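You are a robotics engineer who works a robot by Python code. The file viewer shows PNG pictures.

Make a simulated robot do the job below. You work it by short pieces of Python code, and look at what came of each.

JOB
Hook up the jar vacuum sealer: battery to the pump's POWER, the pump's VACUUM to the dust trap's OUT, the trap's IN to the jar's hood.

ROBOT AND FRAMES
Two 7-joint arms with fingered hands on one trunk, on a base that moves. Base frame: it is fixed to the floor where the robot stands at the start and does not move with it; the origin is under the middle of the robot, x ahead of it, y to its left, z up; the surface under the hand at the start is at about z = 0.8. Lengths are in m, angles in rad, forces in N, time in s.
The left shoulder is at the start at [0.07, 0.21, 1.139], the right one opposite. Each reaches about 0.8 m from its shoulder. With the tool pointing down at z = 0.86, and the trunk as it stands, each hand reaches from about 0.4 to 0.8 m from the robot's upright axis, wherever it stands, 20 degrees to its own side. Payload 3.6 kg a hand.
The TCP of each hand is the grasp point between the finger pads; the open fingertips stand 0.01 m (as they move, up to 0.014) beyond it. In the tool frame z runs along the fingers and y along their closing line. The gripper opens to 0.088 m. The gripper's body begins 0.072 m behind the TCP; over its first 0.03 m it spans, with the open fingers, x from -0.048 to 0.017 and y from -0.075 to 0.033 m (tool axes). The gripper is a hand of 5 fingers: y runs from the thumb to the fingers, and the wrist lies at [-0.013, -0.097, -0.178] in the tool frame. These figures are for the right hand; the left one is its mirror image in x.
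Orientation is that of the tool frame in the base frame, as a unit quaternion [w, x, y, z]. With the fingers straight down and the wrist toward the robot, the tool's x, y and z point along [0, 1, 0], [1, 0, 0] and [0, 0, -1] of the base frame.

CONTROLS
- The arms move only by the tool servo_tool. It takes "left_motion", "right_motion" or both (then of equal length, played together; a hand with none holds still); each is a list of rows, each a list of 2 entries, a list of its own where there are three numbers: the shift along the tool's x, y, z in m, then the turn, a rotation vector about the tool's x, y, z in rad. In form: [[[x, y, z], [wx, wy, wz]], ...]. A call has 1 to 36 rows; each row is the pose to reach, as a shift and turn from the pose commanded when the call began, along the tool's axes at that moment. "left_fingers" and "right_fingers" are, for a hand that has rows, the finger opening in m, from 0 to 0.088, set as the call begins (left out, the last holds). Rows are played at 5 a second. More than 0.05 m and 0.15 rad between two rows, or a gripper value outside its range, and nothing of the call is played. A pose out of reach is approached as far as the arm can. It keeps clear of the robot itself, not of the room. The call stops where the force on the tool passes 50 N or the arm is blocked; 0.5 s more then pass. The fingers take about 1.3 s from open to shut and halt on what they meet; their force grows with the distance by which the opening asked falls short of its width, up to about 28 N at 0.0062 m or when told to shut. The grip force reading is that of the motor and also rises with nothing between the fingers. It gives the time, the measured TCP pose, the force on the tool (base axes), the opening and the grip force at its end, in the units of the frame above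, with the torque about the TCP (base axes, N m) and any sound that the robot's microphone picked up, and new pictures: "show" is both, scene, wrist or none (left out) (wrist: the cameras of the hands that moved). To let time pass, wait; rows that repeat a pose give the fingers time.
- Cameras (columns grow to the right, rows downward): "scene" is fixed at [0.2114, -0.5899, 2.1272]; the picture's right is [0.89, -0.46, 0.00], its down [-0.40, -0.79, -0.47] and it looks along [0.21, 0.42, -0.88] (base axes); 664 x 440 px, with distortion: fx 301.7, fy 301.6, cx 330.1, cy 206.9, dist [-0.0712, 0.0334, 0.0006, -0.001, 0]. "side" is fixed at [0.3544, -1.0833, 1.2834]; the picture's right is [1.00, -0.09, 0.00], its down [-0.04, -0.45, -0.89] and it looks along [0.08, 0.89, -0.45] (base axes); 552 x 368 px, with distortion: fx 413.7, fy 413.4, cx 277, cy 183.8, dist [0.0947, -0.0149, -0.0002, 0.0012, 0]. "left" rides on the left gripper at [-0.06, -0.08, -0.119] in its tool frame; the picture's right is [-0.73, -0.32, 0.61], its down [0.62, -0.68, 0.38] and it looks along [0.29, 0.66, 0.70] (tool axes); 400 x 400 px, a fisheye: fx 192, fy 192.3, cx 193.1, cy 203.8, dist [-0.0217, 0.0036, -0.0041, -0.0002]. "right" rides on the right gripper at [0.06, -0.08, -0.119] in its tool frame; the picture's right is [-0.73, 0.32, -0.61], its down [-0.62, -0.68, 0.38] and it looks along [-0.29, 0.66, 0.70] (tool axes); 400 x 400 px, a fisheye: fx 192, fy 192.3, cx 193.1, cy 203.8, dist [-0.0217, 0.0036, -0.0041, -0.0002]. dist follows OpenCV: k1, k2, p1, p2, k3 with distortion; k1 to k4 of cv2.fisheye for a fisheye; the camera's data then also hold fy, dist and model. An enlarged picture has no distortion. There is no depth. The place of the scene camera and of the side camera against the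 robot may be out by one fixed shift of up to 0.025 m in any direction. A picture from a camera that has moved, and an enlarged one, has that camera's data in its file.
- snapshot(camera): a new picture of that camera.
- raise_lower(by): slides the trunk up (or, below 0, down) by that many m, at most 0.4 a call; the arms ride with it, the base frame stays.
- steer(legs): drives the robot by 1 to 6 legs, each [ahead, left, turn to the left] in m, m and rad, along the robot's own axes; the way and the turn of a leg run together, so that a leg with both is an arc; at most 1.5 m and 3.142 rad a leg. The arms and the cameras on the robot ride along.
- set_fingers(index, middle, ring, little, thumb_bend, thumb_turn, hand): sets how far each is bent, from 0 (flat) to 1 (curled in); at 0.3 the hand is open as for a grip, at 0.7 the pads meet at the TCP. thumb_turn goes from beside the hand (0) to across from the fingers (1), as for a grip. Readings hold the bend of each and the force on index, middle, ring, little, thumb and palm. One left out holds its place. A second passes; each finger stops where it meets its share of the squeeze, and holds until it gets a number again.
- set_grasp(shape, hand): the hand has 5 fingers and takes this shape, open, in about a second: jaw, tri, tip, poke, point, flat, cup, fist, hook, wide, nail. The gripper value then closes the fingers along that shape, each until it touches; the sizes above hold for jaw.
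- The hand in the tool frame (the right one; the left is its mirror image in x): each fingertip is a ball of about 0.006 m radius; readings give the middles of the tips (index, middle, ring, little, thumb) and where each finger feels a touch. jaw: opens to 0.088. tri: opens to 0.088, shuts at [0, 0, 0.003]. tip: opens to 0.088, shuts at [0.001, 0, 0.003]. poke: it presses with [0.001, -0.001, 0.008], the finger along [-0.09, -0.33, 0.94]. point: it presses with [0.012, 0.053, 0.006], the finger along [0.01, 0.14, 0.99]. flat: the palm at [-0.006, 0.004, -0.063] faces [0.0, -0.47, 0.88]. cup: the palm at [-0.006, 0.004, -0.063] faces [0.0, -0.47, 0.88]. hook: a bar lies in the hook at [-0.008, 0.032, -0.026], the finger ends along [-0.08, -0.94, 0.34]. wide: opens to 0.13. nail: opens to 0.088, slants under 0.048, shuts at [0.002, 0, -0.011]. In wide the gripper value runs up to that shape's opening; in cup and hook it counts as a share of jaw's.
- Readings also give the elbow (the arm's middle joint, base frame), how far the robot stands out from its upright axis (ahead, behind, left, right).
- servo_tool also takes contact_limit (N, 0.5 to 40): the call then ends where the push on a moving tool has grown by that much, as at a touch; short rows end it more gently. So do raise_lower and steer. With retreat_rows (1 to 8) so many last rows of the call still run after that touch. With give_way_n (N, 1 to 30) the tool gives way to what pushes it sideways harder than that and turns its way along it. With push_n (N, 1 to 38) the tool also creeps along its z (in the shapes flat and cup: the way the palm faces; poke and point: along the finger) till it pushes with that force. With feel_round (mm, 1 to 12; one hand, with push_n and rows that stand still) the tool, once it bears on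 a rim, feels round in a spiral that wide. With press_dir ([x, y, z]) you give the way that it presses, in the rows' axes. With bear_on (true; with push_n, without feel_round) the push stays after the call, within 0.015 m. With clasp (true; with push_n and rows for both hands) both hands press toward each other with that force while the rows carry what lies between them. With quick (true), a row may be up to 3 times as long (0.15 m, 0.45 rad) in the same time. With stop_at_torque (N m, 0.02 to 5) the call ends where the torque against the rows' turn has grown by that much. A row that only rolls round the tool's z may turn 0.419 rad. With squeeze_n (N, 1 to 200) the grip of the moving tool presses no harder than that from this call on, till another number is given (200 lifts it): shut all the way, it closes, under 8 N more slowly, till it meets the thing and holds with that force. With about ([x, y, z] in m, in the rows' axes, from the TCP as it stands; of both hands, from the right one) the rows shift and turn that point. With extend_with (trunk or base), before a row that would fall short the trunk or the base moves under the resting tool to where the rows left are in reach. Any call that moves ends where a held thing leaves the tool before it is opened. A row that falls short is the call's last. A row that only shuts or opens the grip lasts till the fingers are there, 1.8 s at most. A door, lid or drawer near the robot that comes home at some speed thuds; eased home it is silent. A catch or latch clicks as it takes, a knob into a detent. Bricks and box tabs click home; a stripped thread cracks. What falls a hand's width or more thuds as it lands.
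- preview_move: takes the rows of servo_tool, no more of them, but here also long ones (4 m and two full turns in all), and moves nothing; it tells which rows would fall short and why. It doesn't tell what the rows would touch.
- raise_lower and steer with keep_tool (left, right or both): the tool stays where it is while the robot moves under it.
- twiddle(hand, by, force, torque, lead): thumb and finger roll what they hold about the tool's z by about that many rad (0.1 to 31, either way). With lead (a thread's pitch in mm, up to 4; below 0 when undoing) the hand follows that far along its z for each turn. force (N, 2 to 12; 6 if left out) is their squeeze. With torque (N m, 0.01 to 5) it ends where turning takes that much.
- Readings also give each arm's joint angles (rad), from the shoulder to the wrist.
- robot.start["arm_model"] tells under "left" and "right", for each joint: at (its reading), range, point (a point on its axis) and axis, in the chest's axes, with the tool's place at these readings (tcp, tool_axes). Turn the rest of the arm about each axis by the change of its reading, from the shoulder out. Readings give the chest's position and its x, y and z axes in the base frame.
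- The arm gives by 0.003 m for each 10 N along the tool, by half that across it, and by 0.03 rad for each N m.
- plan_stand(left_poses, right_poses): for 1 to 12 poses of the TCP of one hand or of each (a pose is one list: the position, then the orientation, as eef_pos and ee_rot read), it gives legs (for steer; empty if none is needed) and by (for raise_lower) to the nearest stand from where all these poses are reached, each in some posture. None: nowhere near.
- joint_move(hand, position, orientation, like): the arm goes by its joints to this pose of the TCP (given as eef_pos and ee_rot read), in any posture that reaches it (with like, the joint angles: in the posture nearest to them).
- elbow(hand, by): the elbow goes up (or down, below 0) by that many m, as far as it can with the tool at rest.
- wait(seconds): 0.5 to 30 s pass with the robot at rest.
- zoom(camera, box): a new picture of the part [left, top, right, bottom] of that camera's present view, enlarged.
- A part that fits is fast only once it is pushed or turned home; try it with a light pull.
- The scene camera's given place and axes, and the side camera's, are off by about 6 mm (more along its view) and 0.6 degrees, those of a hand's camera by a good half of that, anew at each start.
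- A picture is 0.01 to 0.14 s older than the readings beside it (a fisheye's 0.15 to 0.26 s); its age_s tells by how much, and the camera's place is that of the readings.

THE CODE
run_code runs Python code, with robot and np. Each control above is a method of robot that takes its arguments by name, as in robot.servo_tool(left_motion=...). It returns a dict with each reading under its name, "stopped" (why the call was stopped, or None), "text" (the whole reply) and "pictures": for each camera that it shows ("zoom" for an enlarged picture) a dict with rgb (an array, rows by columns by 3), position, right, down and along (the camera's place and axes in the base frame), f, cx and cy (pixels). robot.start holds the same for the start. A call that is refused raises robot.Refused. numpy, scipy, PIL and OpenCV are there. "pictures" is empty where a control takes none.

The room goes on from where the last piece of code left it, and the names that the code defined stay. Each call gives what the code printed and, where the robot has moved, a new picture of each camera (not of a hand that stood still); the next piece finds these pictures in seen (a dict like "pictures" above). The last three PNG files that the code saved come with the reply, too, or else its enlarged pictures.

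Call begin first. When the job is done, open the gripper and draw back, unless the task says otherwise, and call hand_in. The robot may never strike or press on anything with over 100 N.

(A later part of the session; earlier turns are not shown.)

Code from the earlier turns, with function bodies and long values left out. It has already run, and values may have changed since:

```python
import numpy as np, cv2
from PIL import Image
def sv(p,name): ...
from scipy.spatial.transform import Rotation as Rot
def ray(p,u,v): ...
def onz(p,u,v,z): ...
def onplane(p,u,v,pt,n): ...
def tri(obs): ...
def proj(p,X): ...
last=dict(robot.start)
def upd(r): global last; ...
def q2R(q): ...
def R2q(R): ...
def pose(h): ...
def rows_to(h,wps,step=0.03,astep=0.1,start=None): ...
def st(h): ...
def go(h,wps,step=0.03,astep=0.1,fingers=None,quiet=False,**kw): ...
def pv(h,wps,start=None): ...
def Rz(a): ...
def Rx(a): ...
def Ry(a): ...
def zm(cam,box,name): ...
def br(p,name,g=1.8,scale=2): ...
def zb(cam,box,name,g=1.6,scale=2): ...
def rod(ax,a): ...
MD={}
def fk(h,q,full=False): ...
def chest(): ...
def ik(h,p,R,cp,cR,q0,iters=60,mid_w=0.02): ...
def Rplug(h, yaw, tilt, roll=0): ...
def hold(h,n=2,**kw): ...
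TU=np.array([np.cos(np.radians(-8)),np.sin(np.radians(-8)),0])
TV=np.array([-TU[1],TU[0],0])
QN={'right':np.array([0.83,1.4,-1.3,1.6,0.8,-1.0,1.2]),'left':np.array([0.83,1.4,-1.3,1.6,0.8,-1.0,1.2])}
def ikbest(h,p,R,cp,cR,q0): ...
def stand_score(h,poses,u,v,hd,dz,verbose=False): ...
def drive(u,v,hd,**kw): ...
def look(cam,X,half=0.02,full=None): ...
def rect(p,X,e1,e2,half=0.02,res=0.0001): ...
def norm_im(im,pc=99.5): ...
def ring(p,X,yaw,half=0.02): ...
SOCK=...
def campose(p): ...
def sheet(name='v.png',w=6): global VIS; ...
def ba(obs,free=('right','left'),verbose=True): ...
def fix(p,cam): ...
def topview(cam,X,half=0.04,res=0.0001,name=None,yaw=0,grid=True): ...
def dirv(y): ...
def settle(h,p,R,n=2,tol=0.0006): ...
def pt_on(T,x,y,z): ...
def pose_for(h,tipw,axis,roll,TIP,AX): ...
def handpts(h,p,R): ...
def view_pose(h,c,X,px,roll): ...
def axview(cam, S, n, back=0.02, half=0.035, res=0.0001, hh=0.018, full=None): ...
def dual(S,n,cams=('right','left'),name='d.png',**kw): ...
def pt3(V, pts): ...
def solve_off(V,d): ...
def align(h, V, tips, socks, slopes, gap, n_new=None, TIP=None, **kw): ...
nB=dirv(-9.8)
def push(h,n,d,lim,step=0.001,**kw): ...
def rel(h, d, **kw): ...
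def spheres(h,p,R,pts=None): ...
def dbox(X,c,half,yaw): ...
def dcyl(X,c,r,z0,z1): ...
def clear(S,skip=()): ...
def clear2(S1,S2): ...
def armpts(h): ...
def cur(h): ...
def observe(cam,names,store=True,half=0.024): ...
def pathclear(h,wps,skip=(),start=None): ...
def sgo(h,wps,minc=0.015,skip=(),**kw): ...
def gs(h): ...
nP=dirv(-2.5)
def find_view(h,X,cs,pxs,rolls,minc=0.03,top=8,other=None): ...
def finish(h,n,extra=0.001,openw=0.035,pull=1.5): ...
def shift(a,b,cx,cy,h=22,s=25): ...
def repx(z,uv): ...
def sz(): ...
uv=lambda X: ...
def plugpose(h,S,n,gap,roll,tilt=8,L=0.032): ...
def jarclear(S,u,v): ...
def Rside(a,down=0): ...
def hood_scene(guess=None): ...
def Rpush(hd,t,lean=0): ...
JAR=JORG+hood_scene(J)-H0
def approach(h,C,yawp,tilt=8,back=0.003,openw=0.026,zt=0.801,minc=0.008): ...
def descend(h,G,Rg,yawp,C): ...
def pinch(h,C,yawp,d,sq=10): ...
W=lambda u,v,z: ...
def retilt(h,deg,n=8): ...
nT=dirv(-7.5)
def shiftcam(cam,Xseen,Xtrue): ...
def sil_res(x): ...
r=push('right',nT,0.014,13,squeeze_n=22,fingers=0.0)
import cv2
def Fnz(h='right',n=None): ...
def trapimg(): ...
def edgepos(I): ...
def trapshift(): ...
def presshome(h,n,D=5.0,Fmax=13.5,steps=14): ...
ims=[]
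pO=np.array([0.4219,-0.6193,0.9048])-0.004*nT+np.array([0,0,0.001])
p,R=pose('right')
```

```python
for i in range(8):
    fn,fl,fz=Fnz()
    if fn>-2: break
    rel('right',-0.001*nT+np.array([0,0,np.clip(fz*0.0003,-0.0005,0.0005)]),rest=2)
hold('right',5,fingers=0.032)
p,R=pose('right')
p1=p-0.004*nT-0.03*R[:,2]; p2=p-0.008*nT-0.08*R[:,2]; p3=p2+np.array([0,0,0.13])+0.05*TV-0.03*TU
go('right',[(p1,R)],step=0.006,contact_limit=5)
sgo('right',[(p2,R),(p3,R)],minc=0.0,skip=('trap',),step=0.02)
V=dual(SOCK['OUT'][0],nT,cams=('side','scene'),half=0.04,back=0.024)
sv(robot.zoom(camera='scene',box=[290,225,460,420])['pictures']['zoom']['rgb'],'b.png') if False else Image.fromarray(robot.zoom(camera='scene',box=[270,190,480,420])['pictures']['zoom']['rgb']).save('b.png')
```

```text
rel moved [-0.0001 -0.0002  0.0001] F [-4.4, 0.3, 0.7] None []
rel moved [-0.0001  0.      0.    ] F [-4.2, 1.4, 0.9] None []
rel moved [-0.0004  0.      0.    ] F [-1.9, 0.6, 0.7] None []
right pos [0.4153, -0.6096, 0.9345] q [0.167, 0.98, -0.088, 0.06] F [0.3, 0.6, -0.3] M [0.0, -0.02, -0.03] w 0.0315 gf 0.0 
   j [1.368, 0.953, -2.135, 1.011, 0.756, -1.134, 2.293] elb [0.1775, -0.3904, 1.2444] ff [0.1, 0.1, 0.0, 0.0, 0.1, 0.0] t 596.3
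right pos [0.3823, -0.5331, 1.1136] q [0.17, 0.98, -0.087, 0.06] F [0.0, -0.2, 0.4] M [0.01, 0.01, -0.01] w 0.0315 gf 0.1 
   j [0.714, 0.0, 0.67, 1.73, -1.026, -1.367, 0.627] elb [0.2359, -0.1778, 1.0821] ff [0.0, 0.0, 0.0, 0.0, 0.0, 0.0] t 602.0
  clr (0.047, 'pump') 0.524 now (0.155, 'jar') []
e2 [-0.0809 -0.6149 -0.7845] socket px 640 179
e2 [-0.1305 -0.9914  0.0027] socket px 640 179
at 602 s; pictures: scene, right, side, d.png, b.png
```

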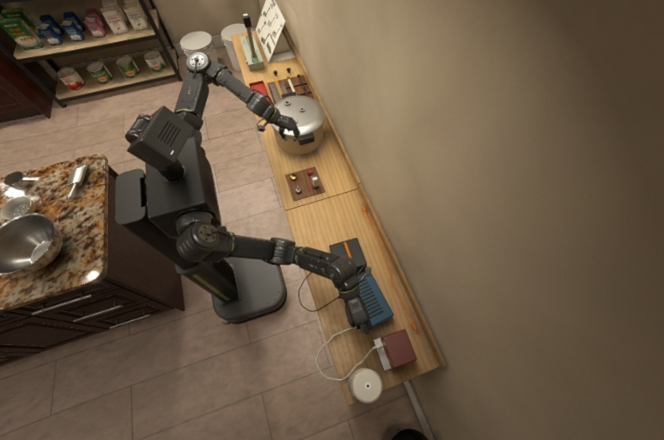

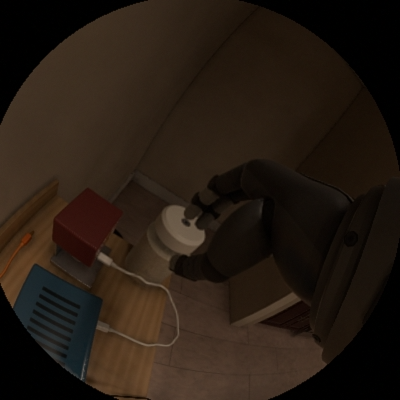

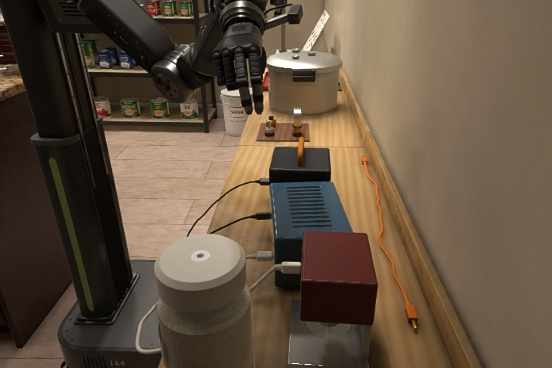

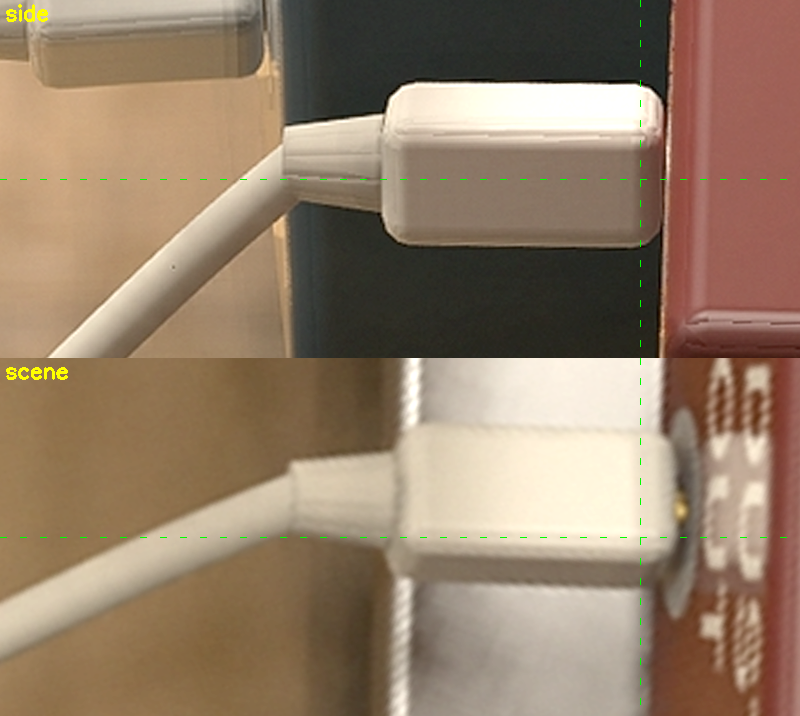

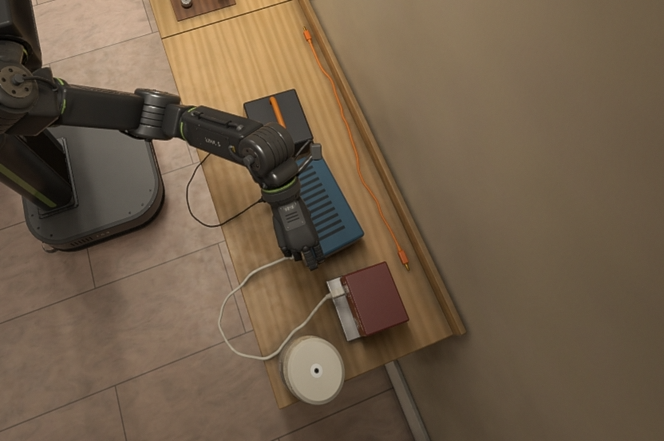

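```python
SI=np.array(SOCK['IN'][0])+0.0013*nT+0.0025*TV
nT2=dirv(-9.5)
print(last['trunk travel left (down, up)'],last['chest position'])
for roll in (30,45,60,75,90):
    out=[]
    for ju,jv in ((0.385,-0.58),(0.385,-0.59),(0.39,-0.57),(0.385,-0.60),(0.40,-0.56)):
        out.append(round(min(jarclear(spheres('right',*plugpose('right',SI,nT2,g,roll,9)),ju,jv) for g in (0.008,-0.015)),3))
    p,R=plugpose('right',SI,nT2,-0.015,roll,9); S=spheres('right',p,R)
    print(roll,out,clear(S,('jar',)),clear(S,('jar','trap')))
def Rhood(h,a,tilt=9):
    # pin straight down, fingers pointing toward heading a, tilted down by tilt
    z=dirv(a)*np.cos(np.radians(tilt))-np.array([0,0,1.])*np.sin(np.radians(tilt))
    idx=-np.array([0,0,1.])*np.cos(np.radians(tilt))-dirv(a)*np.sin(np.radians(tilt))
    x=idx if h=='right' else -idx
    return np.array([x,np.cross(z,x),z]).T
HOOD=W(0.385,-0.58,1.0)
for roll in (45,60,75):
  for dz in (0.0,0.15):
    print('roll',roll,'dz',dz)
    for hd in (-8,20,45):
        print('  hd',hd,[ (v,round(float(stand_score('right',[plugpose('right',SI,nT2,g,roll,9) for g in (0.01,-0.015)],-0.02,v,hd,dz).min()),2)) for v in (-0.4,-0.55,-0.7,-0.85,-1.0)])
```

```text
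[-0.836, 0.104] [-0.0132, 0.0889, 1.2997]
30 [-0.013, -0.018, -0.01, -0.023, -0.008] (0.001, 'trap') (0.084, 'table')
45 [0.005, -0.003, 0.01, -0.01, 0.014] (0.001, 'trap') (0.081, 'table')
60 [0.021, 0.013, 0.027, 0.005, 0.028] (0.001, 'trap') (0.073, 'table')
75 [0.02, 0.012, 0.026, 0.005, 0.03] (0.001, 'trap') (0.063, 'table')
90 [0.017, 0.009, 0.023, 0.002, 0.027] (0.0, 'trap') (0.055, 'table')
roll 45 dz 0.0
  hd -8 [(-0.4, 0.37), (-0.55, 0.08), (-0.7, -0.07), (-0.85, -0.02), (-1.0, -1.0)]
  hd 20 [(-0.4, 0.3), (-0.55, -0.0), (-0.7, -0.26), (-0.85, -0.3), (-1.0, -0.12)]
  hd 45 [(-0.4, 0.06), (-0.55, 0.05), (-0.7, -0.27), (-0.85, -0.42), (-1.0, -0.36)]
roll 45 dz 0.15
  hd -8 [(-0.4, 0.47), (-0.55, 0.19), (-0.7, 0.07), (-0.85, -0.09), (-1.0, -1.0)]
  hd 20 [(-0.4, 0.39), (-0.55, 0.13), (-0.7, -0.07), (-0.85, -0.11), (-1.0, -1.0)]
  hd 45 [(-0.4, 0.46), (-0.55, 0.11), (-0.7, -0.06), (-0.85, -0.19), (-1.0, -0.15)]
roll 60 dz 0.0
  hd -8 [(-0.4, 0.5), (-0.55, 0.22), (-0.7, 0.02), (-0.85, 0.02), (-1.0, -1.0)]
  hd 20 [(-0.4, 0.39), (-0.55, 0.13), (-0.7, -0.12), (-0.85, -0.2), (-1.0, -0.09)]
  hd 45 [(-0.4, 0.06), (-0.55, 0.11), (-0.7, -0.08), (-0.85, -0.28), (-1.0, -0.26)]
roll 60 dz 0.15
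  hd -8 [(-0.4, 0.69), (-0.55, 0.38), (-0.7, 0.23), (-0.85, 0.16), (-1.0, -1.0)]
  hd 20 [(-0.4, 0.64), (-0.55, 0.37), (-0.7, 0.13), (-0.85, 0.06), (-1.0, 0.19)]
  hd 45 [(-0.4, 0.22), (-0.55, 0.19), (-0.7, 0.19), (-0.85, 0.01), (-1.0, 0.02)]
roll 75 dz 0.0
  hd -8 [(-0.4, 0.58), (-0.55, 0.4), (-0.7, 0.16), (-0.85, 0.14), (-1.0, -1.0)]
  hd 20 [(-0.4, 0.51), (-0.55, 0.27), (-0.7, 0.06), (-0.85, -0.04), (-1.0, 0.05)]
  hd 45 [(-0.4, 0.05), (-0.55, 0.21), (-0.7, 0.08), (-0.85, -0.09), (-1.0, -0.1)]
roll 75 dz 0.15
  hd -8 [(-0.4, 0.68), (-0.55, 0.66), (-0.7, 0.43), (-0.85, 0.28), (-1.0, -1.0)]
  hd 20 [(-0.4, 0.14), (-0.55, 0.56), (-0.7, 0.36), (-0.85, 0.28), (-1.0, 0.27)]
  hd 45 [(-0.4, 0.14), (-0.55, 0.09), (-0.7, -0.15), (-0.85, 0.26), (-1.0, 0.25)]
at 602 s; pictures: none, as the robot has not moved
```

```python
JAR_now=JAR.copy()
def full(h,p,R,u,v,hd,dz,q0=None):
    cp=u*TU+v*TV+np.array([0,0,1.139+dz]); q,mg,pts=ikbest(h,p,R,cp,Rz(hd),QN[h] if q0 is None else q0); return q,mg,pts,spheres(h,p,R,pts)
JAR=W(0.385,-0.58,0)
for v in (-0.15,-0.25,-0.35,-0.45,-0.55):
  for u in (-0.03,):
    for roll in (60,70):
        q,mg,pts,S=full('right',*plugpose('right',SI,nT2,-0.015,roll,9),u,v,-8,0.15)
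        print(u,v,roll,'mg %.2f'%mg,q.round(2),'elb',np.round(uv(pts[3]),2),pts[3][2].round(2),'wr',np.round(uv(pts[5]),2),pts[5][2].round(2),clear(S,('trap',)),clear(S[21:]))
print('hood, left')
for v in (-0.35,-0.5,-0.65,-0.8,-0.95):
    o=[]
    for a in (-110,-90,-70,-50,-30,-8,15,40):
        R=Rhood('left',a); p=HOOD+[0,0,0.03]
        q,mg,pts,S=full('left',p,R,-0.03,v,-8,0.15); o.append((a,round(float(mg),2)))
    print(v,o)
print('hood, right')
for v in (0.0,-0.15,-0.35,-0.5,-0.65):
    o=[]
    for a in (-70,-50,-30,-8,15,40,70):
        R=Rhood('right',a); p=HOOD+[0,0,0.03]
        q,mg,pts,S=full('right',p,R,-0.03,v,-8,0.15); o.append((a,round(float(mg),2)))
    print(v,o)
JAR=JAR_now.copy()
```

```text
-0.03 -0.15 60 mg 0.27 [ 1.23  0.88 -2.03  0.52  2.59 -1.14  1.03] elb [ 0.24 -0.58] 1.21 wr [ 0.46 -0.72] 1.07 (0.035, 'jar') (0.077, 'jar')
-0.03 -0.15 70 mg -1.00 [ 1.1   0.77 -1.99  0.19  2.8  -1.36  0.9 ] elb [ 0.25 -0.55] 1.17 wr [ 0.44 -0.74] 1.06 (0.035, 'jar') (0.071, 'jar')
-0.03 -0.25 60 mg 0.56 [ 1.34  1.02 -2.01  1.12  2.27 -0.85  1.46] elb [ 0.21 -0.71] 1.24 wr [ 0.46 -0.72] 1.07 (0.035, 'jar') (0.09, 'jar')
-0.03 -0.25 70 mg 0.41 [ 1.18  0.99 -1.81  0.93  2.45 -1.    1.25] elb [ 0.21 -0.7 ] 1.21 wr [ 0.46 -0.75] 1.05 (0.035, 'jar') (0.093, 'jar')
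-0.03 -0.35 60 mg 0.66 [ 1.31  0.98 -1.9   1.39  1.95 -0.75  1.88] elb [ 0.22 -0.8 ] 1.23 wr [ 0.46 -0.72] 1.07 (0.035, 'jar') (0.098, 'jar')
-0.03 -0.35 70 mg 0.63 [ 1.2   0.98 -1.8   1.27  2.23 -0.78  1.6 ] elb [ 0.22 -0.8 ] 1.21 wr [ 0.46 -0.75] 1.05 (0.035, 'jar') (0.104, 'jar')
-0.03 -0.45 60 mg 0.70 [ 1.29  0.84 -1.87  1.52  1.68 -0.71  2.28] elb [ 0.25 -0.87] 1.22 wr [ 0.46 -0.72] 1.07 (0.035, 'jar') (0.104, 'jar')
-0.03 -0.45 70 mg 0.76 [ 1.2   0.87 -1.8   1.44  1.97 -0.65  1.97] elb [ 0.24 -0.88] 1.21 wr [ 0.46 -0.75] 1.05 (0.035, 'jar') (0.113, 'jar')
-0.03 -0.55 60 mg 0.46 [ 1.    0.65 -1.43  1.53  1.29 -0.96  2.54] elb [ 0.26 -0.92] 1.15 wr [ 0.46 -0.72] 1.07 (0.035, 'jar') (0.103, 'jar')
-0.03 -0.55 70 mg 0.64 [ 0.99  0.69 -1.47  1.49  1.51 -0.77  2.36] elb [ 0.25 -0.93] 1.15 wr [ 0.46 -0.75] 1.05 (0.035, 'jar') (0.116, 'jar')
hood, left
-0.35 [(-110, -2216582474.48), (-90, 0.45), (-70, 0.59), (-50, 0.61), (-30, 0.51), (-8, 0.32), (15, 0.06), (40, -0.29)]
-0.5 [(-110, -0.06), (-90, 0.42), (-70, 0.74), (-50, 0.51), (-30, 0.38), (-8, 0.38), (15, 0.42), (40, 0.12)]
-0.65 [(-110, -0.23), (-90, 0.16), (-70, 0.57), (-50, 0.46), (-30, 0.27), (-8, 0.15), (15, 0.19), (40, 0.38)]
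-0.8 [(-110, -0.54), (-90, -0.22), (-70, 0.13), (-50, 0.52), (-30, 0.43), (-8, 0.21), (15, 0.09), (40, 0.13)]
-0.95 [(-110, -1.0), (-90, -0.76), (-70, -0.38), (-50, 0.01), (-30, 0.41), (-8, 0.54), (15, 0.3), (40, 0.17)]
hood, right
0.0 [(-70, 0.47), (-50, 0.65), (-30, 0.53), (-8, 0.08), (15, -1.0), (40, -1.0), (70, -1.0)]
-0.15 [(-70, 0.24), (-50, 0.3), (-30, 0.47), (-8, 0.51), (15, -0.01), (40, -0.37), (70, -1.0)]
-0.35 [(-70, 0.21), (-50, 0.1), (-30, 0.11), (-8, 0.24), (15, 0.29), (40, 0.1), (70, -0.2)]
-0.5 [(-70, 0.26), (-50, 0.29), (-30, 0.16), (-8, 0.15), (15, 0.28), (40, 0.08), (70, 0.1)]
-0.65 [(-70, -0.02), (-50, 0.22), (-30, 0.46), (-8, 0.35), (15, 0.37), (40, 0.06), (70, 0.05)]
at 602 s; pictures: none, as the robot has not moved
```

```python
import linecache
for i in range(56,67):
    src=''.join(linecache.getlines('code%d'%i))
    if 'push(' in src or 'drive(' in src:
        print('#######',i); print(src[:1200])
print(last['left_shape'],last['right_shape'],last['stands out']); st('left')
```

```text
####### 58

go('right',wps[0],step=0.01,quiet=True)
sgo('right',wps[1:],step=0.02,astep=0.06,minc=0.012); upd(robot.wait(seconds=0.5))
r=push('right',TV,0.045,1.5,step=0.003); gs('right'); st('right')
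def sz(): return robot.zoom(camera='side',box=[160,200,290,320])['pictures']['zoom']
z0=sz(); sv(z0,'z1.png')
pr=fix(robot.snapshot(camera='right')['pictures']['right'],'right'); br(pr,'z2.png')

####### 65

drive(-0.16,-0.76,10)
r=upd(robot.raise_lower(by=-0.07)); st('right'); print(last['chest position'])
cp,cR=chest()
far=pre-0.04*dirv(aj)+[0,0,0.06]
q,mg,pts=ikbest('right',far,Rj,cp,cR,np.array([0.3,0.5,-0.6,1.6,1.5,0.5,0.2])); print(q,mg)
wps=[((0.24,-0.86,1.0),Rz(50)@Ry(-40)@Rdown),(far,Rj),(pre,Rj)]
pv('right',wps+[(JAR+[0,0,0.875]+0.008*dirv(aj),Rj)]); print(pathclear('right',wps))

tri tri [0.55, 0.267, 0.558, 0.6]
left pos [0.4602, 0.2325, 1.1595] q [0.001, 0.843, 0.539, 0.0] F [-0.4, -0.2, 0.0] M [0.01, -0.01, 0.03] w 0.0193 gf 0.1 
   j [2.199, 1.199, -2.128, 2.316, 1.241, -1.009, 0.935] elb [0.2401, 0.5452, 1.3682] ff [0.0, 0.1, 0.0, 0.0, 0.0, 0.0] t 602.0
at 602 s; pictures: none, as the robot has not moved
```

```python
JT=W(0.385,-0.58,0); dj=(JT-JAR); dj[2]=0; Lj=np.linalg.norm(dj); dj/=Lj; aj=np.degrees(np.arctan2(dj[1],dj[0])); print(Lj,aj)
for down in (25,40,55):
    Rj=Rside(aj,down)
    poses=[(JAR-0.085*dj+[0,0,0.85],Rj),(JAR-0.05*dj+[0,0,0.85],Rj),(JT-0.05*dj+[0,0,0.85],Rj)]
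    S=spheres('right',*poses[1]); d=dcyl(S[:,:3],JAR[:2],0.055,0.8,1.0)-S[:,3]
    print('down',down,'jar clr of others',d[3:].min().round(3),3+d[3:].argmin(),clear(spheres('right',*poses[2]),('jar',)))
    for (u,v,hd) in ((-0.04,-0.76,10),(-0.06,-0.9,10),(-0.06,-0.9,30),(-0.06,-1.05,30),(-0.06,-1.05,50),(0.0,-1.15,50),(-0.12,-0.9,10)):
        print('   ',u,v,hd,[stand_score('right',poses,u,v,hd,dz).min().round(2) for dz in (0.0,0.15)])
Image.fromarray(robot.zoom(camera='scene',box=[100,250,480,440])['pictures']['zoom']['rgb']).save('b.png')
```

```text
0.07770823504709835 93.68261507795512
down 25 jar clr of others 0.009 3 (0.02, 'table')
    -0.04 -0.76 10 [np.float64(0.41), np.float64(0.92)]
    -0.06 -0.9 10 [np.float64(0.62), np.float64(0.58)]
    -0.06 -0.9 30 [np.float64(0.38), np.float64(0.8)]
    -0.06 -1.05 30 [np.float64(0.68), np.float64(0.42)]
    -0.06 -1.05 50 [np.float64(0.44), np.float64(0.67)]
    0.0 -1.15 50 [np.float64(0.58), np.float64(0.4)]
    -0.12 -0.9 10 [np.float64(0.79), np.float64(0.57)]
down 40 jar clr of others 0.004 3 (0.033, 'table')
    -0.04 -0.76 10 [np.float64(0.31), np.float64(0.76)]
    -0.06 -0.9 10 [np.float64(0.55), np.float64(0.64)]
    -0.06 -0.9 30 [np.float64(0.3), np.float64(0.74)]
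    -0.06 -1.05 30 [np.float64(0.53), np.float64(0.57)]
    -0.06 -1.05 50 [np.float64(0.37), np.float64(0.79)]
    0.0 -1.15 50 [np.float64(0.27), np.float64(0.61)]
    -0.12 -0.9 10 [np.float64(0.76), np.float64(0.59)]
down 55 jar clr of others -0.001 3 (0.036, 'table')
    -0.04 -0.76 10 [np.float64(0.24), np.float64(0.64)]
    -0.06 -0.9 10 [np.float64(0.54), np.float64(0.59)]
    -0.06 -0.9 30 [np.float64(0.26), np.float64(0.57)]
    -0.06 -1.05 30 [np.float64(0.46), np.float64(0.52)]
    -0.06 -1.05 50 [np.float64(0.34), np.float64(-1.0)]
    0.0 -1.15 50 [np.float64(0.25), np.float64(-1.0)]
    -0.12 -0.9 10 [np.float64(0.66), np.float64(0.55)]
at 602 s; pictures: b.png
```

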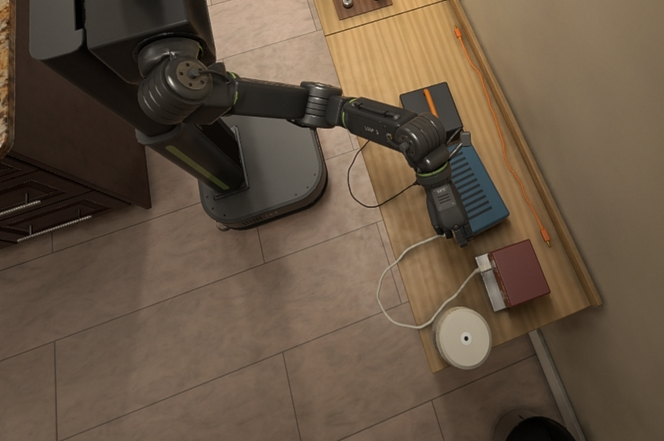

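```python
wps=[(W(0.42,-0.33,1.17),Rplug('right',40,20,0)),(W(0.38,-0.17,1.17),Rside(30,50))]
pv('right',wps)
sgo('right',wps,step=0.03,astep=0.1)
drive(-0.04,-0.76,10)
Rj=Rside(aj,25)
wps=[(W(0.39,-0.86,1.05),Rside(75,35)),(JAR-0.11*dj+[0,0,0.90],Rj)]
pv('right',wps+[(JAR-0.10*dj+[0,0,0.85],Rj),(JT-0.05*dj+[0,0,0.85],Rj)]); print(pathclear('right',wps)); print(uv(pose('right')[0]),uv(pose('left')[0]))
```

```text
right hand would fall short: row 2 (row 2: joint 4 at its end (1 is at the shoulder); short by 0.07 m and 0.175 rad; the last pose is in reach with the trunk moved by -0.2 m; with extend_with the robot looks for a place from which the rows are in reach)
right fingertips at the last pose, as now bent (base frame): [[0.371, -0.238, 1.17], [0.362, -0.243, 1.161], [0.311, -0.24, 1.19], [0.301, -0.245, 1.188], [0.344, -0.202, 1.166]]
right pos [0.36, -0.2915, 1.1678] q [-0.077, 0.919, 0.284, 0.263] F [0.4, 0.3, -1.7] M [0.0, 0.0, -0.02] w 0.0315 gf 0.1 
   j [2.649, -0.185, 2.524, 2.515, -0.724, -0.768, -1.632] elb [0.192, -0.113, 1.5564] ff [0.0, 0.0, 0.1, 0.0, 0.0, 0.0] t 606.9
  clr (0.161, 'jar') 0.336 now (0.224, 'handle') ['right hand out of reach, approached as far as the arm can: row 15 (row 15: joint 3, 4 at its end (1 is at the shoulder); short by 0.014 m and 0.035 rad)']
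Traceback (most recent call last):
  File "code129", line 3, in <module>
    sgo('right',wps,step=0.03,astep=0.1)
    ~~~^^^^^^^^^^^^^^^^^^^^^^^^^^^^^^^^^
  File "code35", line 31, in sgo
    if any('out of reach' in l for l in short): raise Exception('short')
                                                ^^^^^^^^^^^^^^^^^^^^^^^^
Exception: short
at 607 s; pictures: scene, right, side
```

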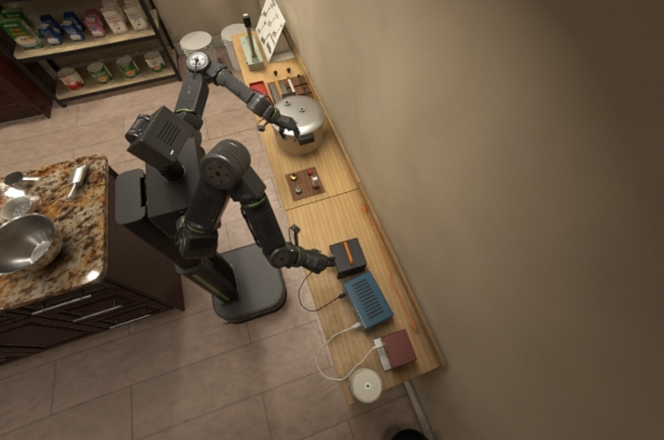

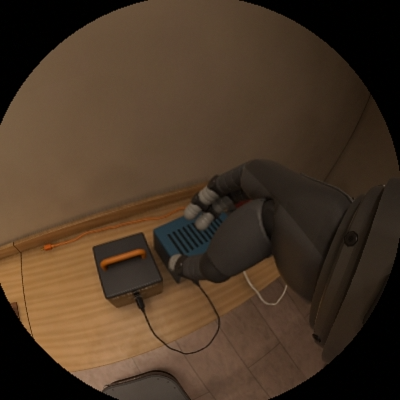

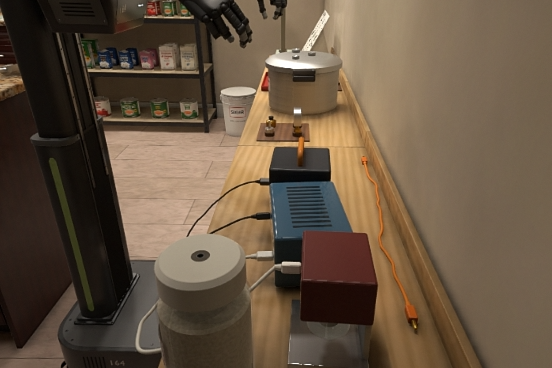

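```python
drive(-0.12,-0.76,-8)
def R2q(R):
    q=Rot.from_matrix(R).as_quat(); return [float(q[3]),float(q[0]),float(q[1]),float(q[2])]
pt=W(0.33,-1.0,1.15); Rt=Rside(40,40)
cp,cR=chest(); q,mg,pts=ikbest('right',pt,Rt,cp,cR,np.array([0.5,0.6,-0.6,1.7,0.5,0.0,0.2])); print(q.round(2),mg,pts[3],uv(pose('right')[0]),uv(pose('left')[0]))
qq=q
```

```text
drive None [-0.2145, -0.7373, -0.124] want [-0.2246 -0.7359] -0.13962634015954636 [0.501, 0.267, 0.555, 0.395]
[-0.03  0.56  0.21  2.59  0.49 -1.49  1.45] -0.07653967217813176 [-0.1751 -1.1251  1.0433] [ 0.3192 -1.0786] [ 0.3338 -0.5443]
at 611 s; pictures: scene, right, left, side
```

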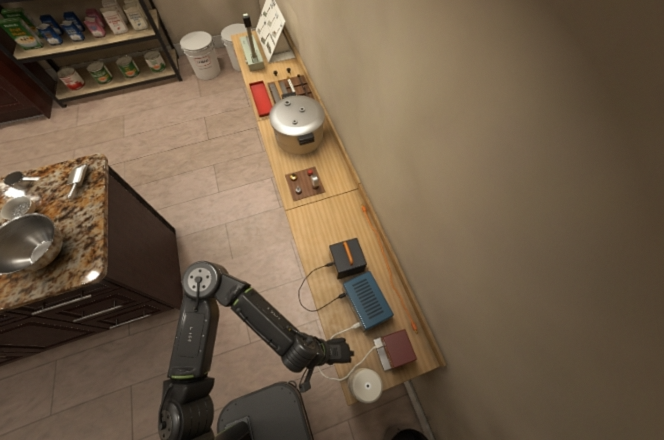

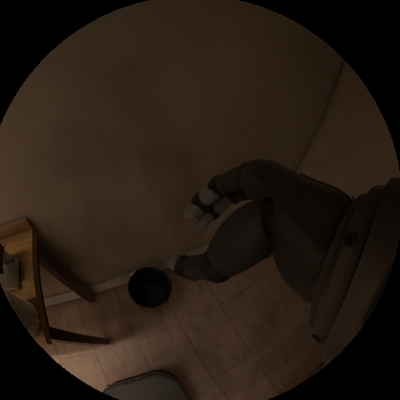

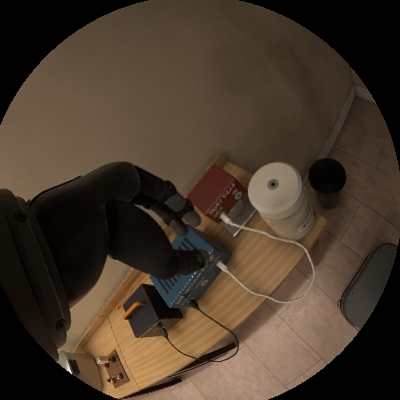

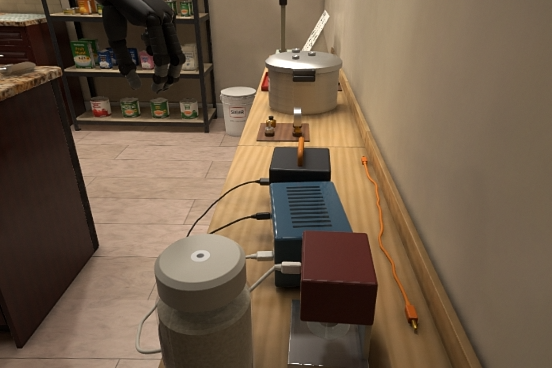

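```python
pt=W(0.40,-1.03,1.0); Rt=Rside(50,30)
q,mg,pts=ikbest('right',pt,Rt,cp,cR,np.array([0.5,0.6,-0.6,1.7,0.5,0.0,0.2])); print(q.round(2),mg,uv(pts[3]),pts[3][2])
q0=np.array(last['right_joint angles'])
for t in np.linspace(0,1,7):
    pp,RR,P,_=fk('right',q0+(q-q0)*t,True); pw=cR@pp+cp; Pw=(cR@P.T).T+cp
    S=spheres('right',pw,cR@RR,Pw); print(uv(pw),pw[2].round(2),clear(S),clear2(S,cur('left')))
assert mg>0.3
r=upd(robot.joint_move(hand='right',position=pt.tolist(),orientation=R2q(Rt),like=q.tolist())); print(r['stopped']); st('right')
```

```text
[-0.15  0.41  0.21  1.96  0.87 -0.76  0.8 ] 0.5497011353690393 [-0.0537 -1.0985] 1.020381212413447
[ 0.3178 -1.0768] 1.17 (0.39, 'wall') 0.363
[ 0.2369 -1.266 ] 1.12 (0.457, 'wall') 0.34
[ 0.13   -1.4107] 1.2 (0.402, 'jar') 0.338
[ 0.1391 -1.4471] 1.35 (0.347, 'jar') 0.358
[ 0.2933 -1.3635] 1.42 (0.355, 'jar') 0.386
[ 0.441  -1.2029] 1.27 (0.279, 'wall') 0.414
[ 0.3999 -1.03  ] 1.0 (0.3, 'jar') 0.443
Traceback (most recent call last):
  File "code131", line 8, in <module>
    r=upd(robot.joint_move(hand='right',position=pt.tolist(),orientation=R2q(Rt),like=q.tolist())); print(r['stopped']); st('right')
          ~~~~~~~~~~~~~~~~^^^^^^^^^^^^^^^^^^^^^^^^^^^^^^^^^^^^^^^^^^^^^^^^^^^^^^^^^^^^^^^^^^^^^^^
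Refused: it found no way there; nothing moved
at 611 s; pictures: scene, side
```

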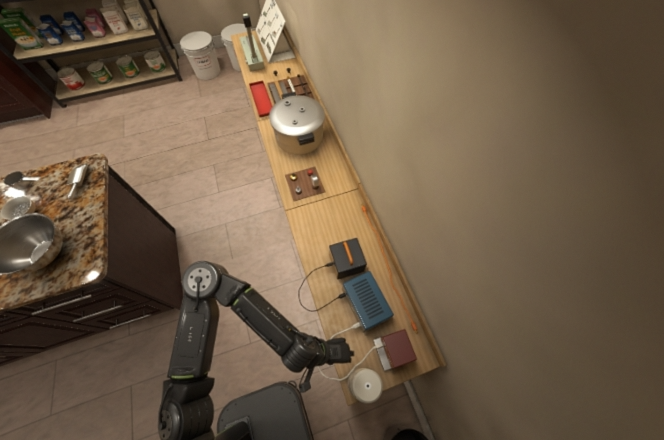

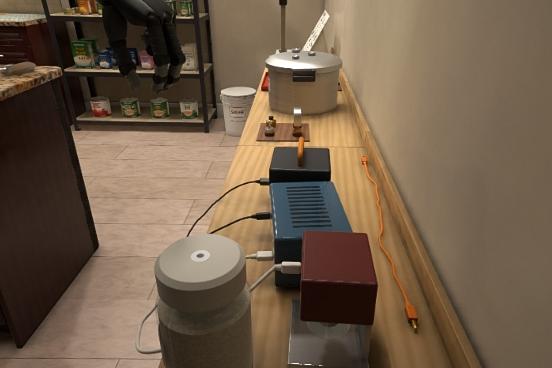

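```python
p,R=pose('right')
sgo('right',(W(0.42,-1.08,1.08),R),step=0.02)
r=upd(robot.elbow(hand='right',by=-0.4)); print(r['stopped']); st('right'); print(r['text'][:300])
```

```text
right pos [0.2648, -1.125, 1.0806] q [-0.081, 0.915, 0.294, 0.263] F [0.8, 0.3, 0.1] M [-0.03, -0.01, 0.03] w 0.0315 gf 0.1 
   j [2.196, -0.234, 2.559, 2.133, -0.534, -0.798, -1.477] elb [0.0861, -0.932, 1.4579] ff [0.0, 0.1, 0.1, 0.1, 0.1, 0.1] t 613.9
  clr (0.288, 'wall') 0.397 now (0.289, 'wall') []
None
right pos [0.2649, -1.1247, 1.0808] q [-0.081, 0.915, 0.294, 0.263] F [0.8, 0.3, -0.4] M [0.0, -0.01, -0.02] w 0.0315 gf 0.1 
   j [2.107, -0.346, 2.449, 2.131, -0.571, -0.878, -1.309] elb [0.0959, -0.9021, 1.433] ff [0.0, 0.0, 0.1, 0.1, 0.1, 0.0] t 614.8
time_s: 614.8
left_eef_pos: [0.255, -0.5829, 1.1594]
left_ee_rot: [0.002, 0.837, 0.547, 0.0]
left_force: [0.0, -0.6, -0.4]
left_moment: [-0.01, -0.02, -0.01]
left_width: 0.0193
left_gripper_force: 0.1
left_shape: tri
left_bend: [0.61, 0.6, 0.95, 0.96, 0.61, 1.0]
left_finger forces: [0.0, 0.1, 0.0, 0
at 615 s; pictures: scene, right, left, side
```

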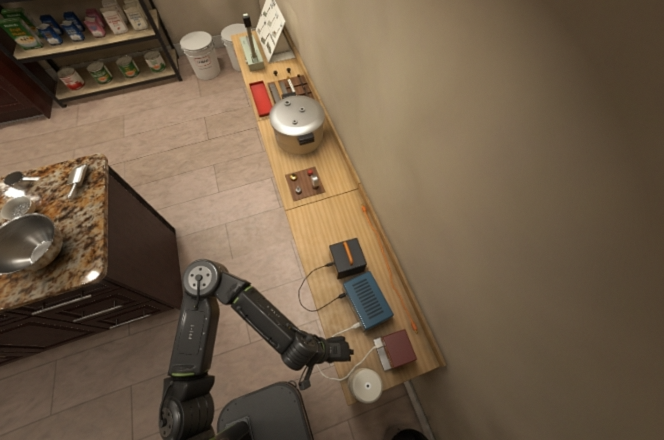

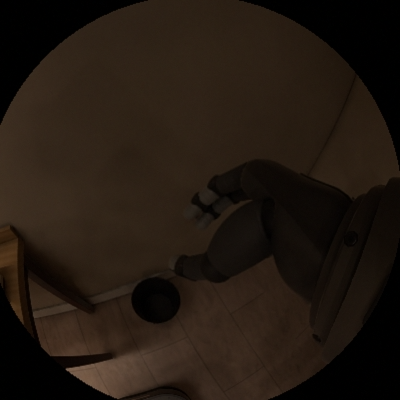

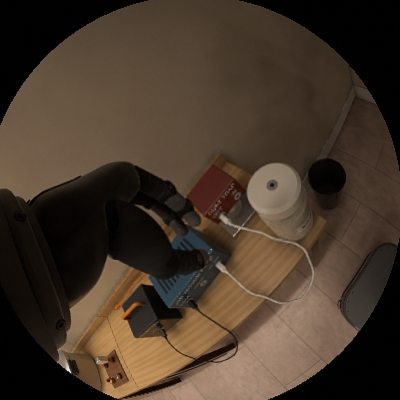

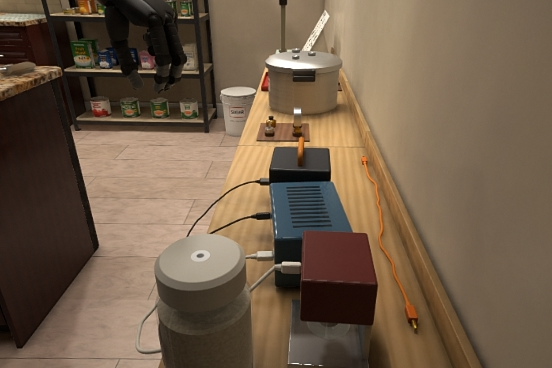

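```python
from scipy.optimize import least_squares
def jplan(h,q1,N=6,w=6.0,pa=None):
    cp,cR=chest(); q0=np.array(last[h+'_joint angles']); lo,hi=MD[h]['rg'].T
    p0=fk(h,q0)[0]; p1=fk(h,q1)[0]
    def res(x):
        Q=np.vstack([q0,x.reshape(-1,7),q1]); r=[np.diff(Q,axis=0).ravel()]
        for i in range(1,N):
            d=fk(h,Q[i])[0]-(p0+(p1-p0)*i/N); r.append(w*d)
        return np.concatenate(r)
    x0=np.array([np.clip(q0+(q1-q0)*i/N,lo+0.16,hi-0.16) for i in range(1,N)]).ravel()
    s=least_squares(res,x0,bounds=(np.tile(lo+0.15,N-1),np.tile(hi-0.15,N-1)))
    Q=np.vstack([s.x.reshape(-1,7),q1]); out=[]
    for q in Q:
        pp,RR,P,_=fk(h,q,True); pw=cR@pp+cp; Pw=(cR@P.T).T+cp; S=spheres(h,pw,cR@RR,Pw)
        print(q.round(2),uv(pw),pw[2].round(2),'elb',uv(Pw[3]).round(2),Pw[3][2].round(2),clear(S),clear2(S,cur('left' if h=='right' else 'right')))
        out.append((q,pw,cR@RR))
    return out
cp,cR=chest()
q,mg,pts=ikbest('right',pt,Rt,cp,cR,np.array([0.5,0.6,-0.6,1.7,0.5,0.0,0.2]))
JP=jplan('right',q,6,3.0)
```

```text
[ 1.69 -0.25  2.19  1.9  -0.37 -1.14 -0.96] [ 0.446  -1.1531] 1.04 elb [ 0.26 -0.91] 1.32 (0.267, 'wall') 0.251
[ 1.23 -0.25  1.75  1.71 -0.1  -1.26 -0.6 ] [ 0.4639 -1.1958] 1.03 elb [ 0.24 -0.91] 1.2 (0.249, 'wall') 0.266
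[ 0.77 -0.25  1.22  1.69  0.21 -1.26 -0.25] [ 0.4751 -1.1641] 1.02 elb [ 0.18 -0.91] 1.09 (0.237, 'wall') 0.311
[ 0.38 -0.17  0.79  1.79  0.48 -1.18  0.1 ] [ 0.4634 -1.0991] 1.01 elb [ 0.09 -0.93] 1.02 (0.248, 'wall') 0.367
[ 0.07  0.09  0.46  1.88  0.7  -0.99  0.45] [ 0.4374 -1.0644] 1.01 elb [ 0.01 -1.01] 1.0 (0.273, 'wall') 0.409
[-0.16  0.43  0.21  1.96  0.88 -0.75  0.8 ] [ 0.4  -1.03] 1.0 elb [-0.05 -1.1 ] 1.02 (0.3, 'jar') 0.443
at 615 s; pictures: none, as the robot has not moved
```

```python
for q,pw,Rw in JP:
    r=upd(robot.joint_move(hand='right',position=pw.tolist(),orientation=R2q(Rw),like=q.tolist())); print(r['stopped'],last['right_joint angles'],uv(pose('right')[0]))
st('right')
```

```text
None [1.955, -0.005, 2.496, 1.913, -0.426, -0.998, -1.354] [ 0.4459 -1.1534]
None [1.789, 0.052, 2.4, 1.731, -0.394, -1.108, -1.293] [ 0.4628 -1.1955]
None [0.421, -0.037, 0.785, 1.71, 0.414, -1.134, 0.192] [ 0.4749 -1.1632]
None [0.229, 0.007, 0.576, 1.805, 0.553, -1.059, 0.34] [ 0.4635 -1.0998]
None [0.012, 0.216, 0.358, 1.897, 0.705, -0.897, 0.595] [ 0.4377 -1.0656]
None [-0.164, 0.424, 0.211, 1.967, 0.867, -0.75, 0.812] [ 0.399  -1.0307]
right pos [0.2517, -1.0762, 0.9996] q [-0.21, 0.786, 0.365, 0.453] F [-0.7, 0.8, 0.7] M [0.02, -0.01, -0.03] w 0.0315 gf 0.1 
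   j [-0.164, 0.424, 0.211, 1.967, 0.867, -0.75, 0.812] elb [-0.2069, -1.0829, 1.0212] ff [0.0, 0.0, 0.0, 0.0, 0.0, 0.0] t 624.3
at 624 s; pictures: scene, right, side
```

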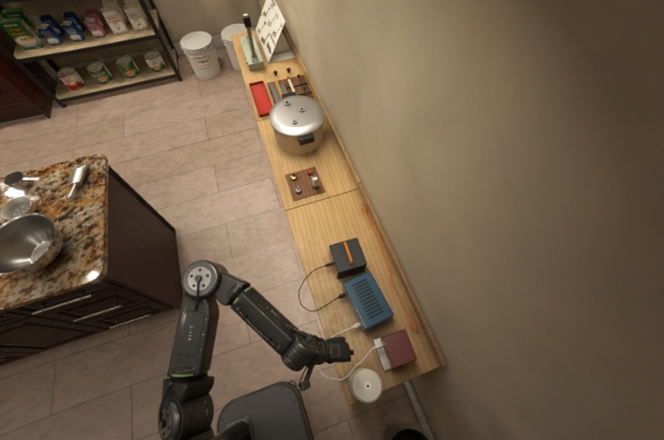

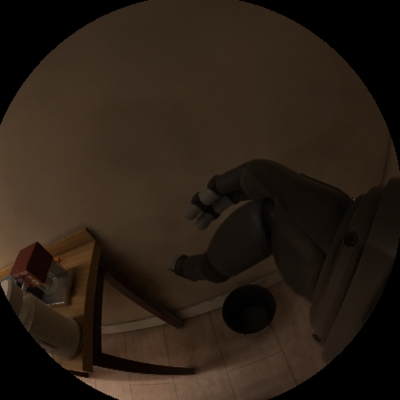

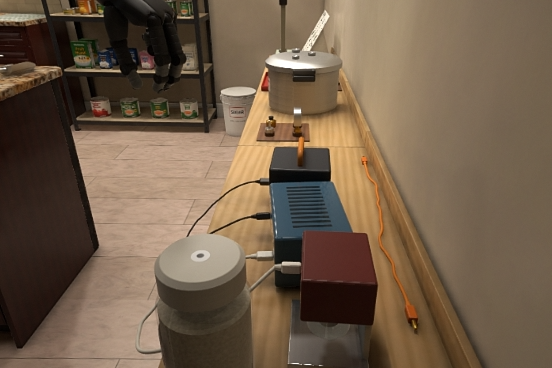

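```python
ZJ0=robot.zoom(camera='side',box=[130,225,290,368])['pictures']['zoom']
drive(-0.06,-0.78,10)
Rj=Rside(aj,25)
wps=[(W(0.43,-0.88,0.97),Rside(85,28)),(JAR-0.12*dj+[0,0,0.87],Rj)]
pv('right',wps+[(JAR-0.10*dj+[0,0,0.85],Rj),(JT-0.05*dj+[0,0,0.85],Rj)]); print(pathclear('right',wps)); print(uv(pose('right')[0]),uv(pose('left')[0]))
br(ZJ0,'z1.png')
```

```text
drive None [-0.1712, -0.7618, 0.18] want [-0.168  -0.7641] 0.17453292519943295 [0.542, 0.267, 0.558, 0.413]
every row is in reach
right fingertips at the last pose, as now bent (base frame): [[0.325, -0.67, 0.855], [0.325, -0.675, 0.842], [0.301, -0.728, 0.85], [0.3, -0.737, 0.845], [0.28, -0.676, 0.849]]
((0.054, 'jar'), 0.429)
[ 0.5056 -0.8883] [ 0.3002 -0.4402]
at 627 s; pictures: scene, right, left, side, z1.png
```

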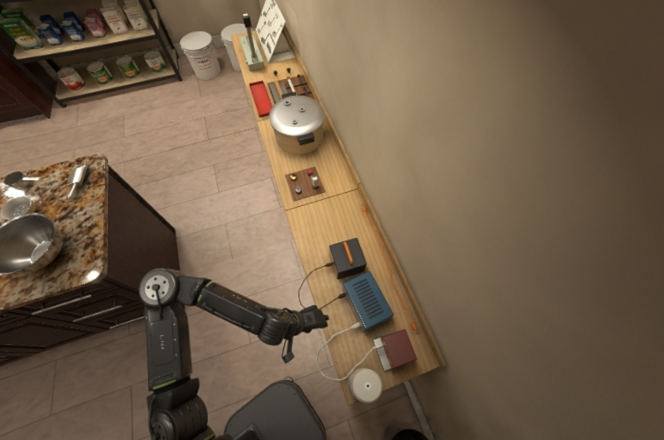

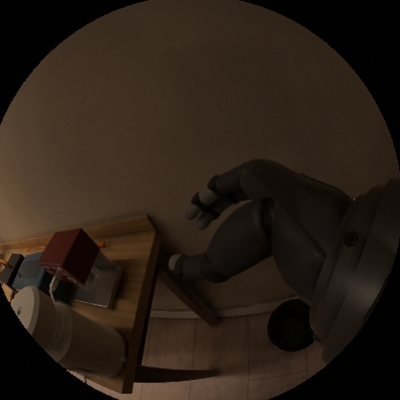

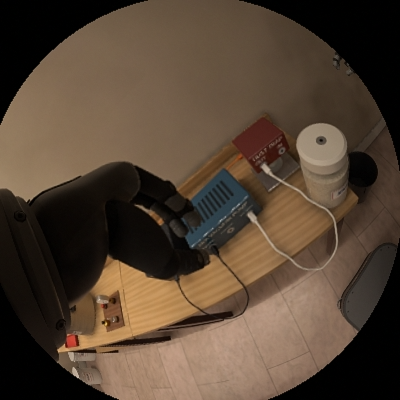

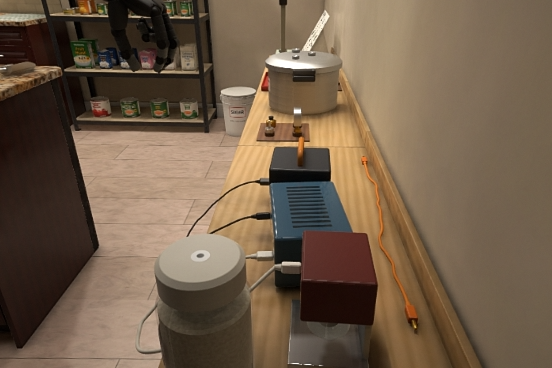

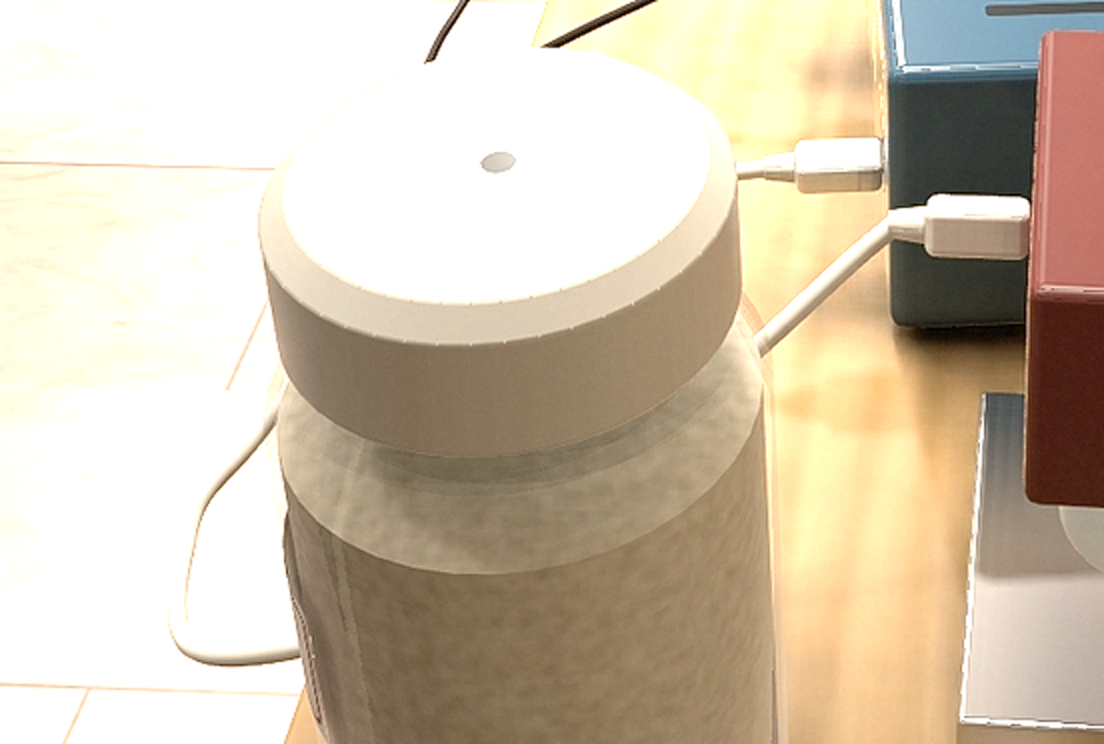

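```python
sgo('right',wps,step=0.02,fingers=0.07,squeeze_n=200)
sgo('right',(JAR-0.075*dj+[0,0,0.85],Rj),step=0.01,minc=0.005); upd(robot.wait(seconds=0.5)); gs('right')
r=push('right',dj,0.04,1.8,step=0.002); gs('right'); p,R=pose('right'); print('jar in tool',R.T@(JAR+[0,0,p[2]]-p), (JAR-p)@dj)
s0=robot.start['pictures']['side']['rgb']; s1=ZJ0
a=cv2.resize(s0[200:368,130:300],None,fx=4,fy=4,interpolation=cv2.INTER_CUBIC)
Image.fromarray(norm_im(a)).save('a.png')
br(look('left',JAR+[0,0,0.88],0.11),'z2.png',1.2,1.3)
```

```text
right pos [0.3124, -0.8235, 0.8696] q [-0.393, 0.577, 0.615, 0.367] F [-0.7, 0.5, -0.3] M [0.05, 0.01, -0.01] w 0.0703 gf 0.1 
   j [-0.101, 0.339, -0.089, 1.539, 1.557, -0.695, -0.108] elb [-0.0508, -1.0571, 1.0084] ff [0.0, 0.0, 0.0, 0.0, 0.0, 0.0] t 629.8
  clr (0.054, 'jar') 0.429 now (0.052, 'jar') []
right pos [0.3106, -0.782, 0.8529] q [-0.392, 0.577, 0.616, 0.366] F [0.3, 0.0, -0.3] M [-0.01, 0.01, -0.03] w 0.0703 gf 0.0 
   j [-0.066, 0.257, -0.152, 1.477, 1.503, -0.637, -0.134] elb [-0.0474, -1.0293, 1.0009] ff [0.0, 0.0, 0.0, 0.0, 0.0, 0.1] t 631.3
  clr (0.009, 'jar') 0.405 now (0.011, 'jar') []
  w 0.0703 gf 0.0 ff [0.0, 0.1, 0.1, 0.1, 0.0, 0.0] 
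  tips [[0.0069, 0.0416, 0.0028], [-0.0071, 0.0409, 0.0042], [-0.0007, -0.0409, 0.0026]] 
  touch [[0.0071, 0.0061, 0.004], [-0.0079, 0.0062, 0.003], None, None, [-0.0015, -0.0081, 0.0024]]
STOPPED stopped in row 15 (right hand): the force on the tool changed by as much as was asked; the commanded pose now lies on the row's line, as far along as the tool got
moved 0.0249 F [0.7, -1.4, -0.9] Fn -1.4 M [0.01, 0.01, -0.04] gf 0.1 []
  w 0.0702 gf 0.1 ff [1.0, 0.0, 0.0, 0.1, 0.0, 0.0] 
  tips [[0.0069, 0.0416, 0.0028], [-0.0071, 0.0409, 0.0042], [-0.0007, -0.0409, 0.0026]] 
  touch [[0.009, 0.0396, 0.0076], None, None, None, None]
jar in tool [ 0.0218 -0.0008  0.0467] 0.051564310990724616
at 635 s; pictures: scene, right, side, a.png, z2.png
```

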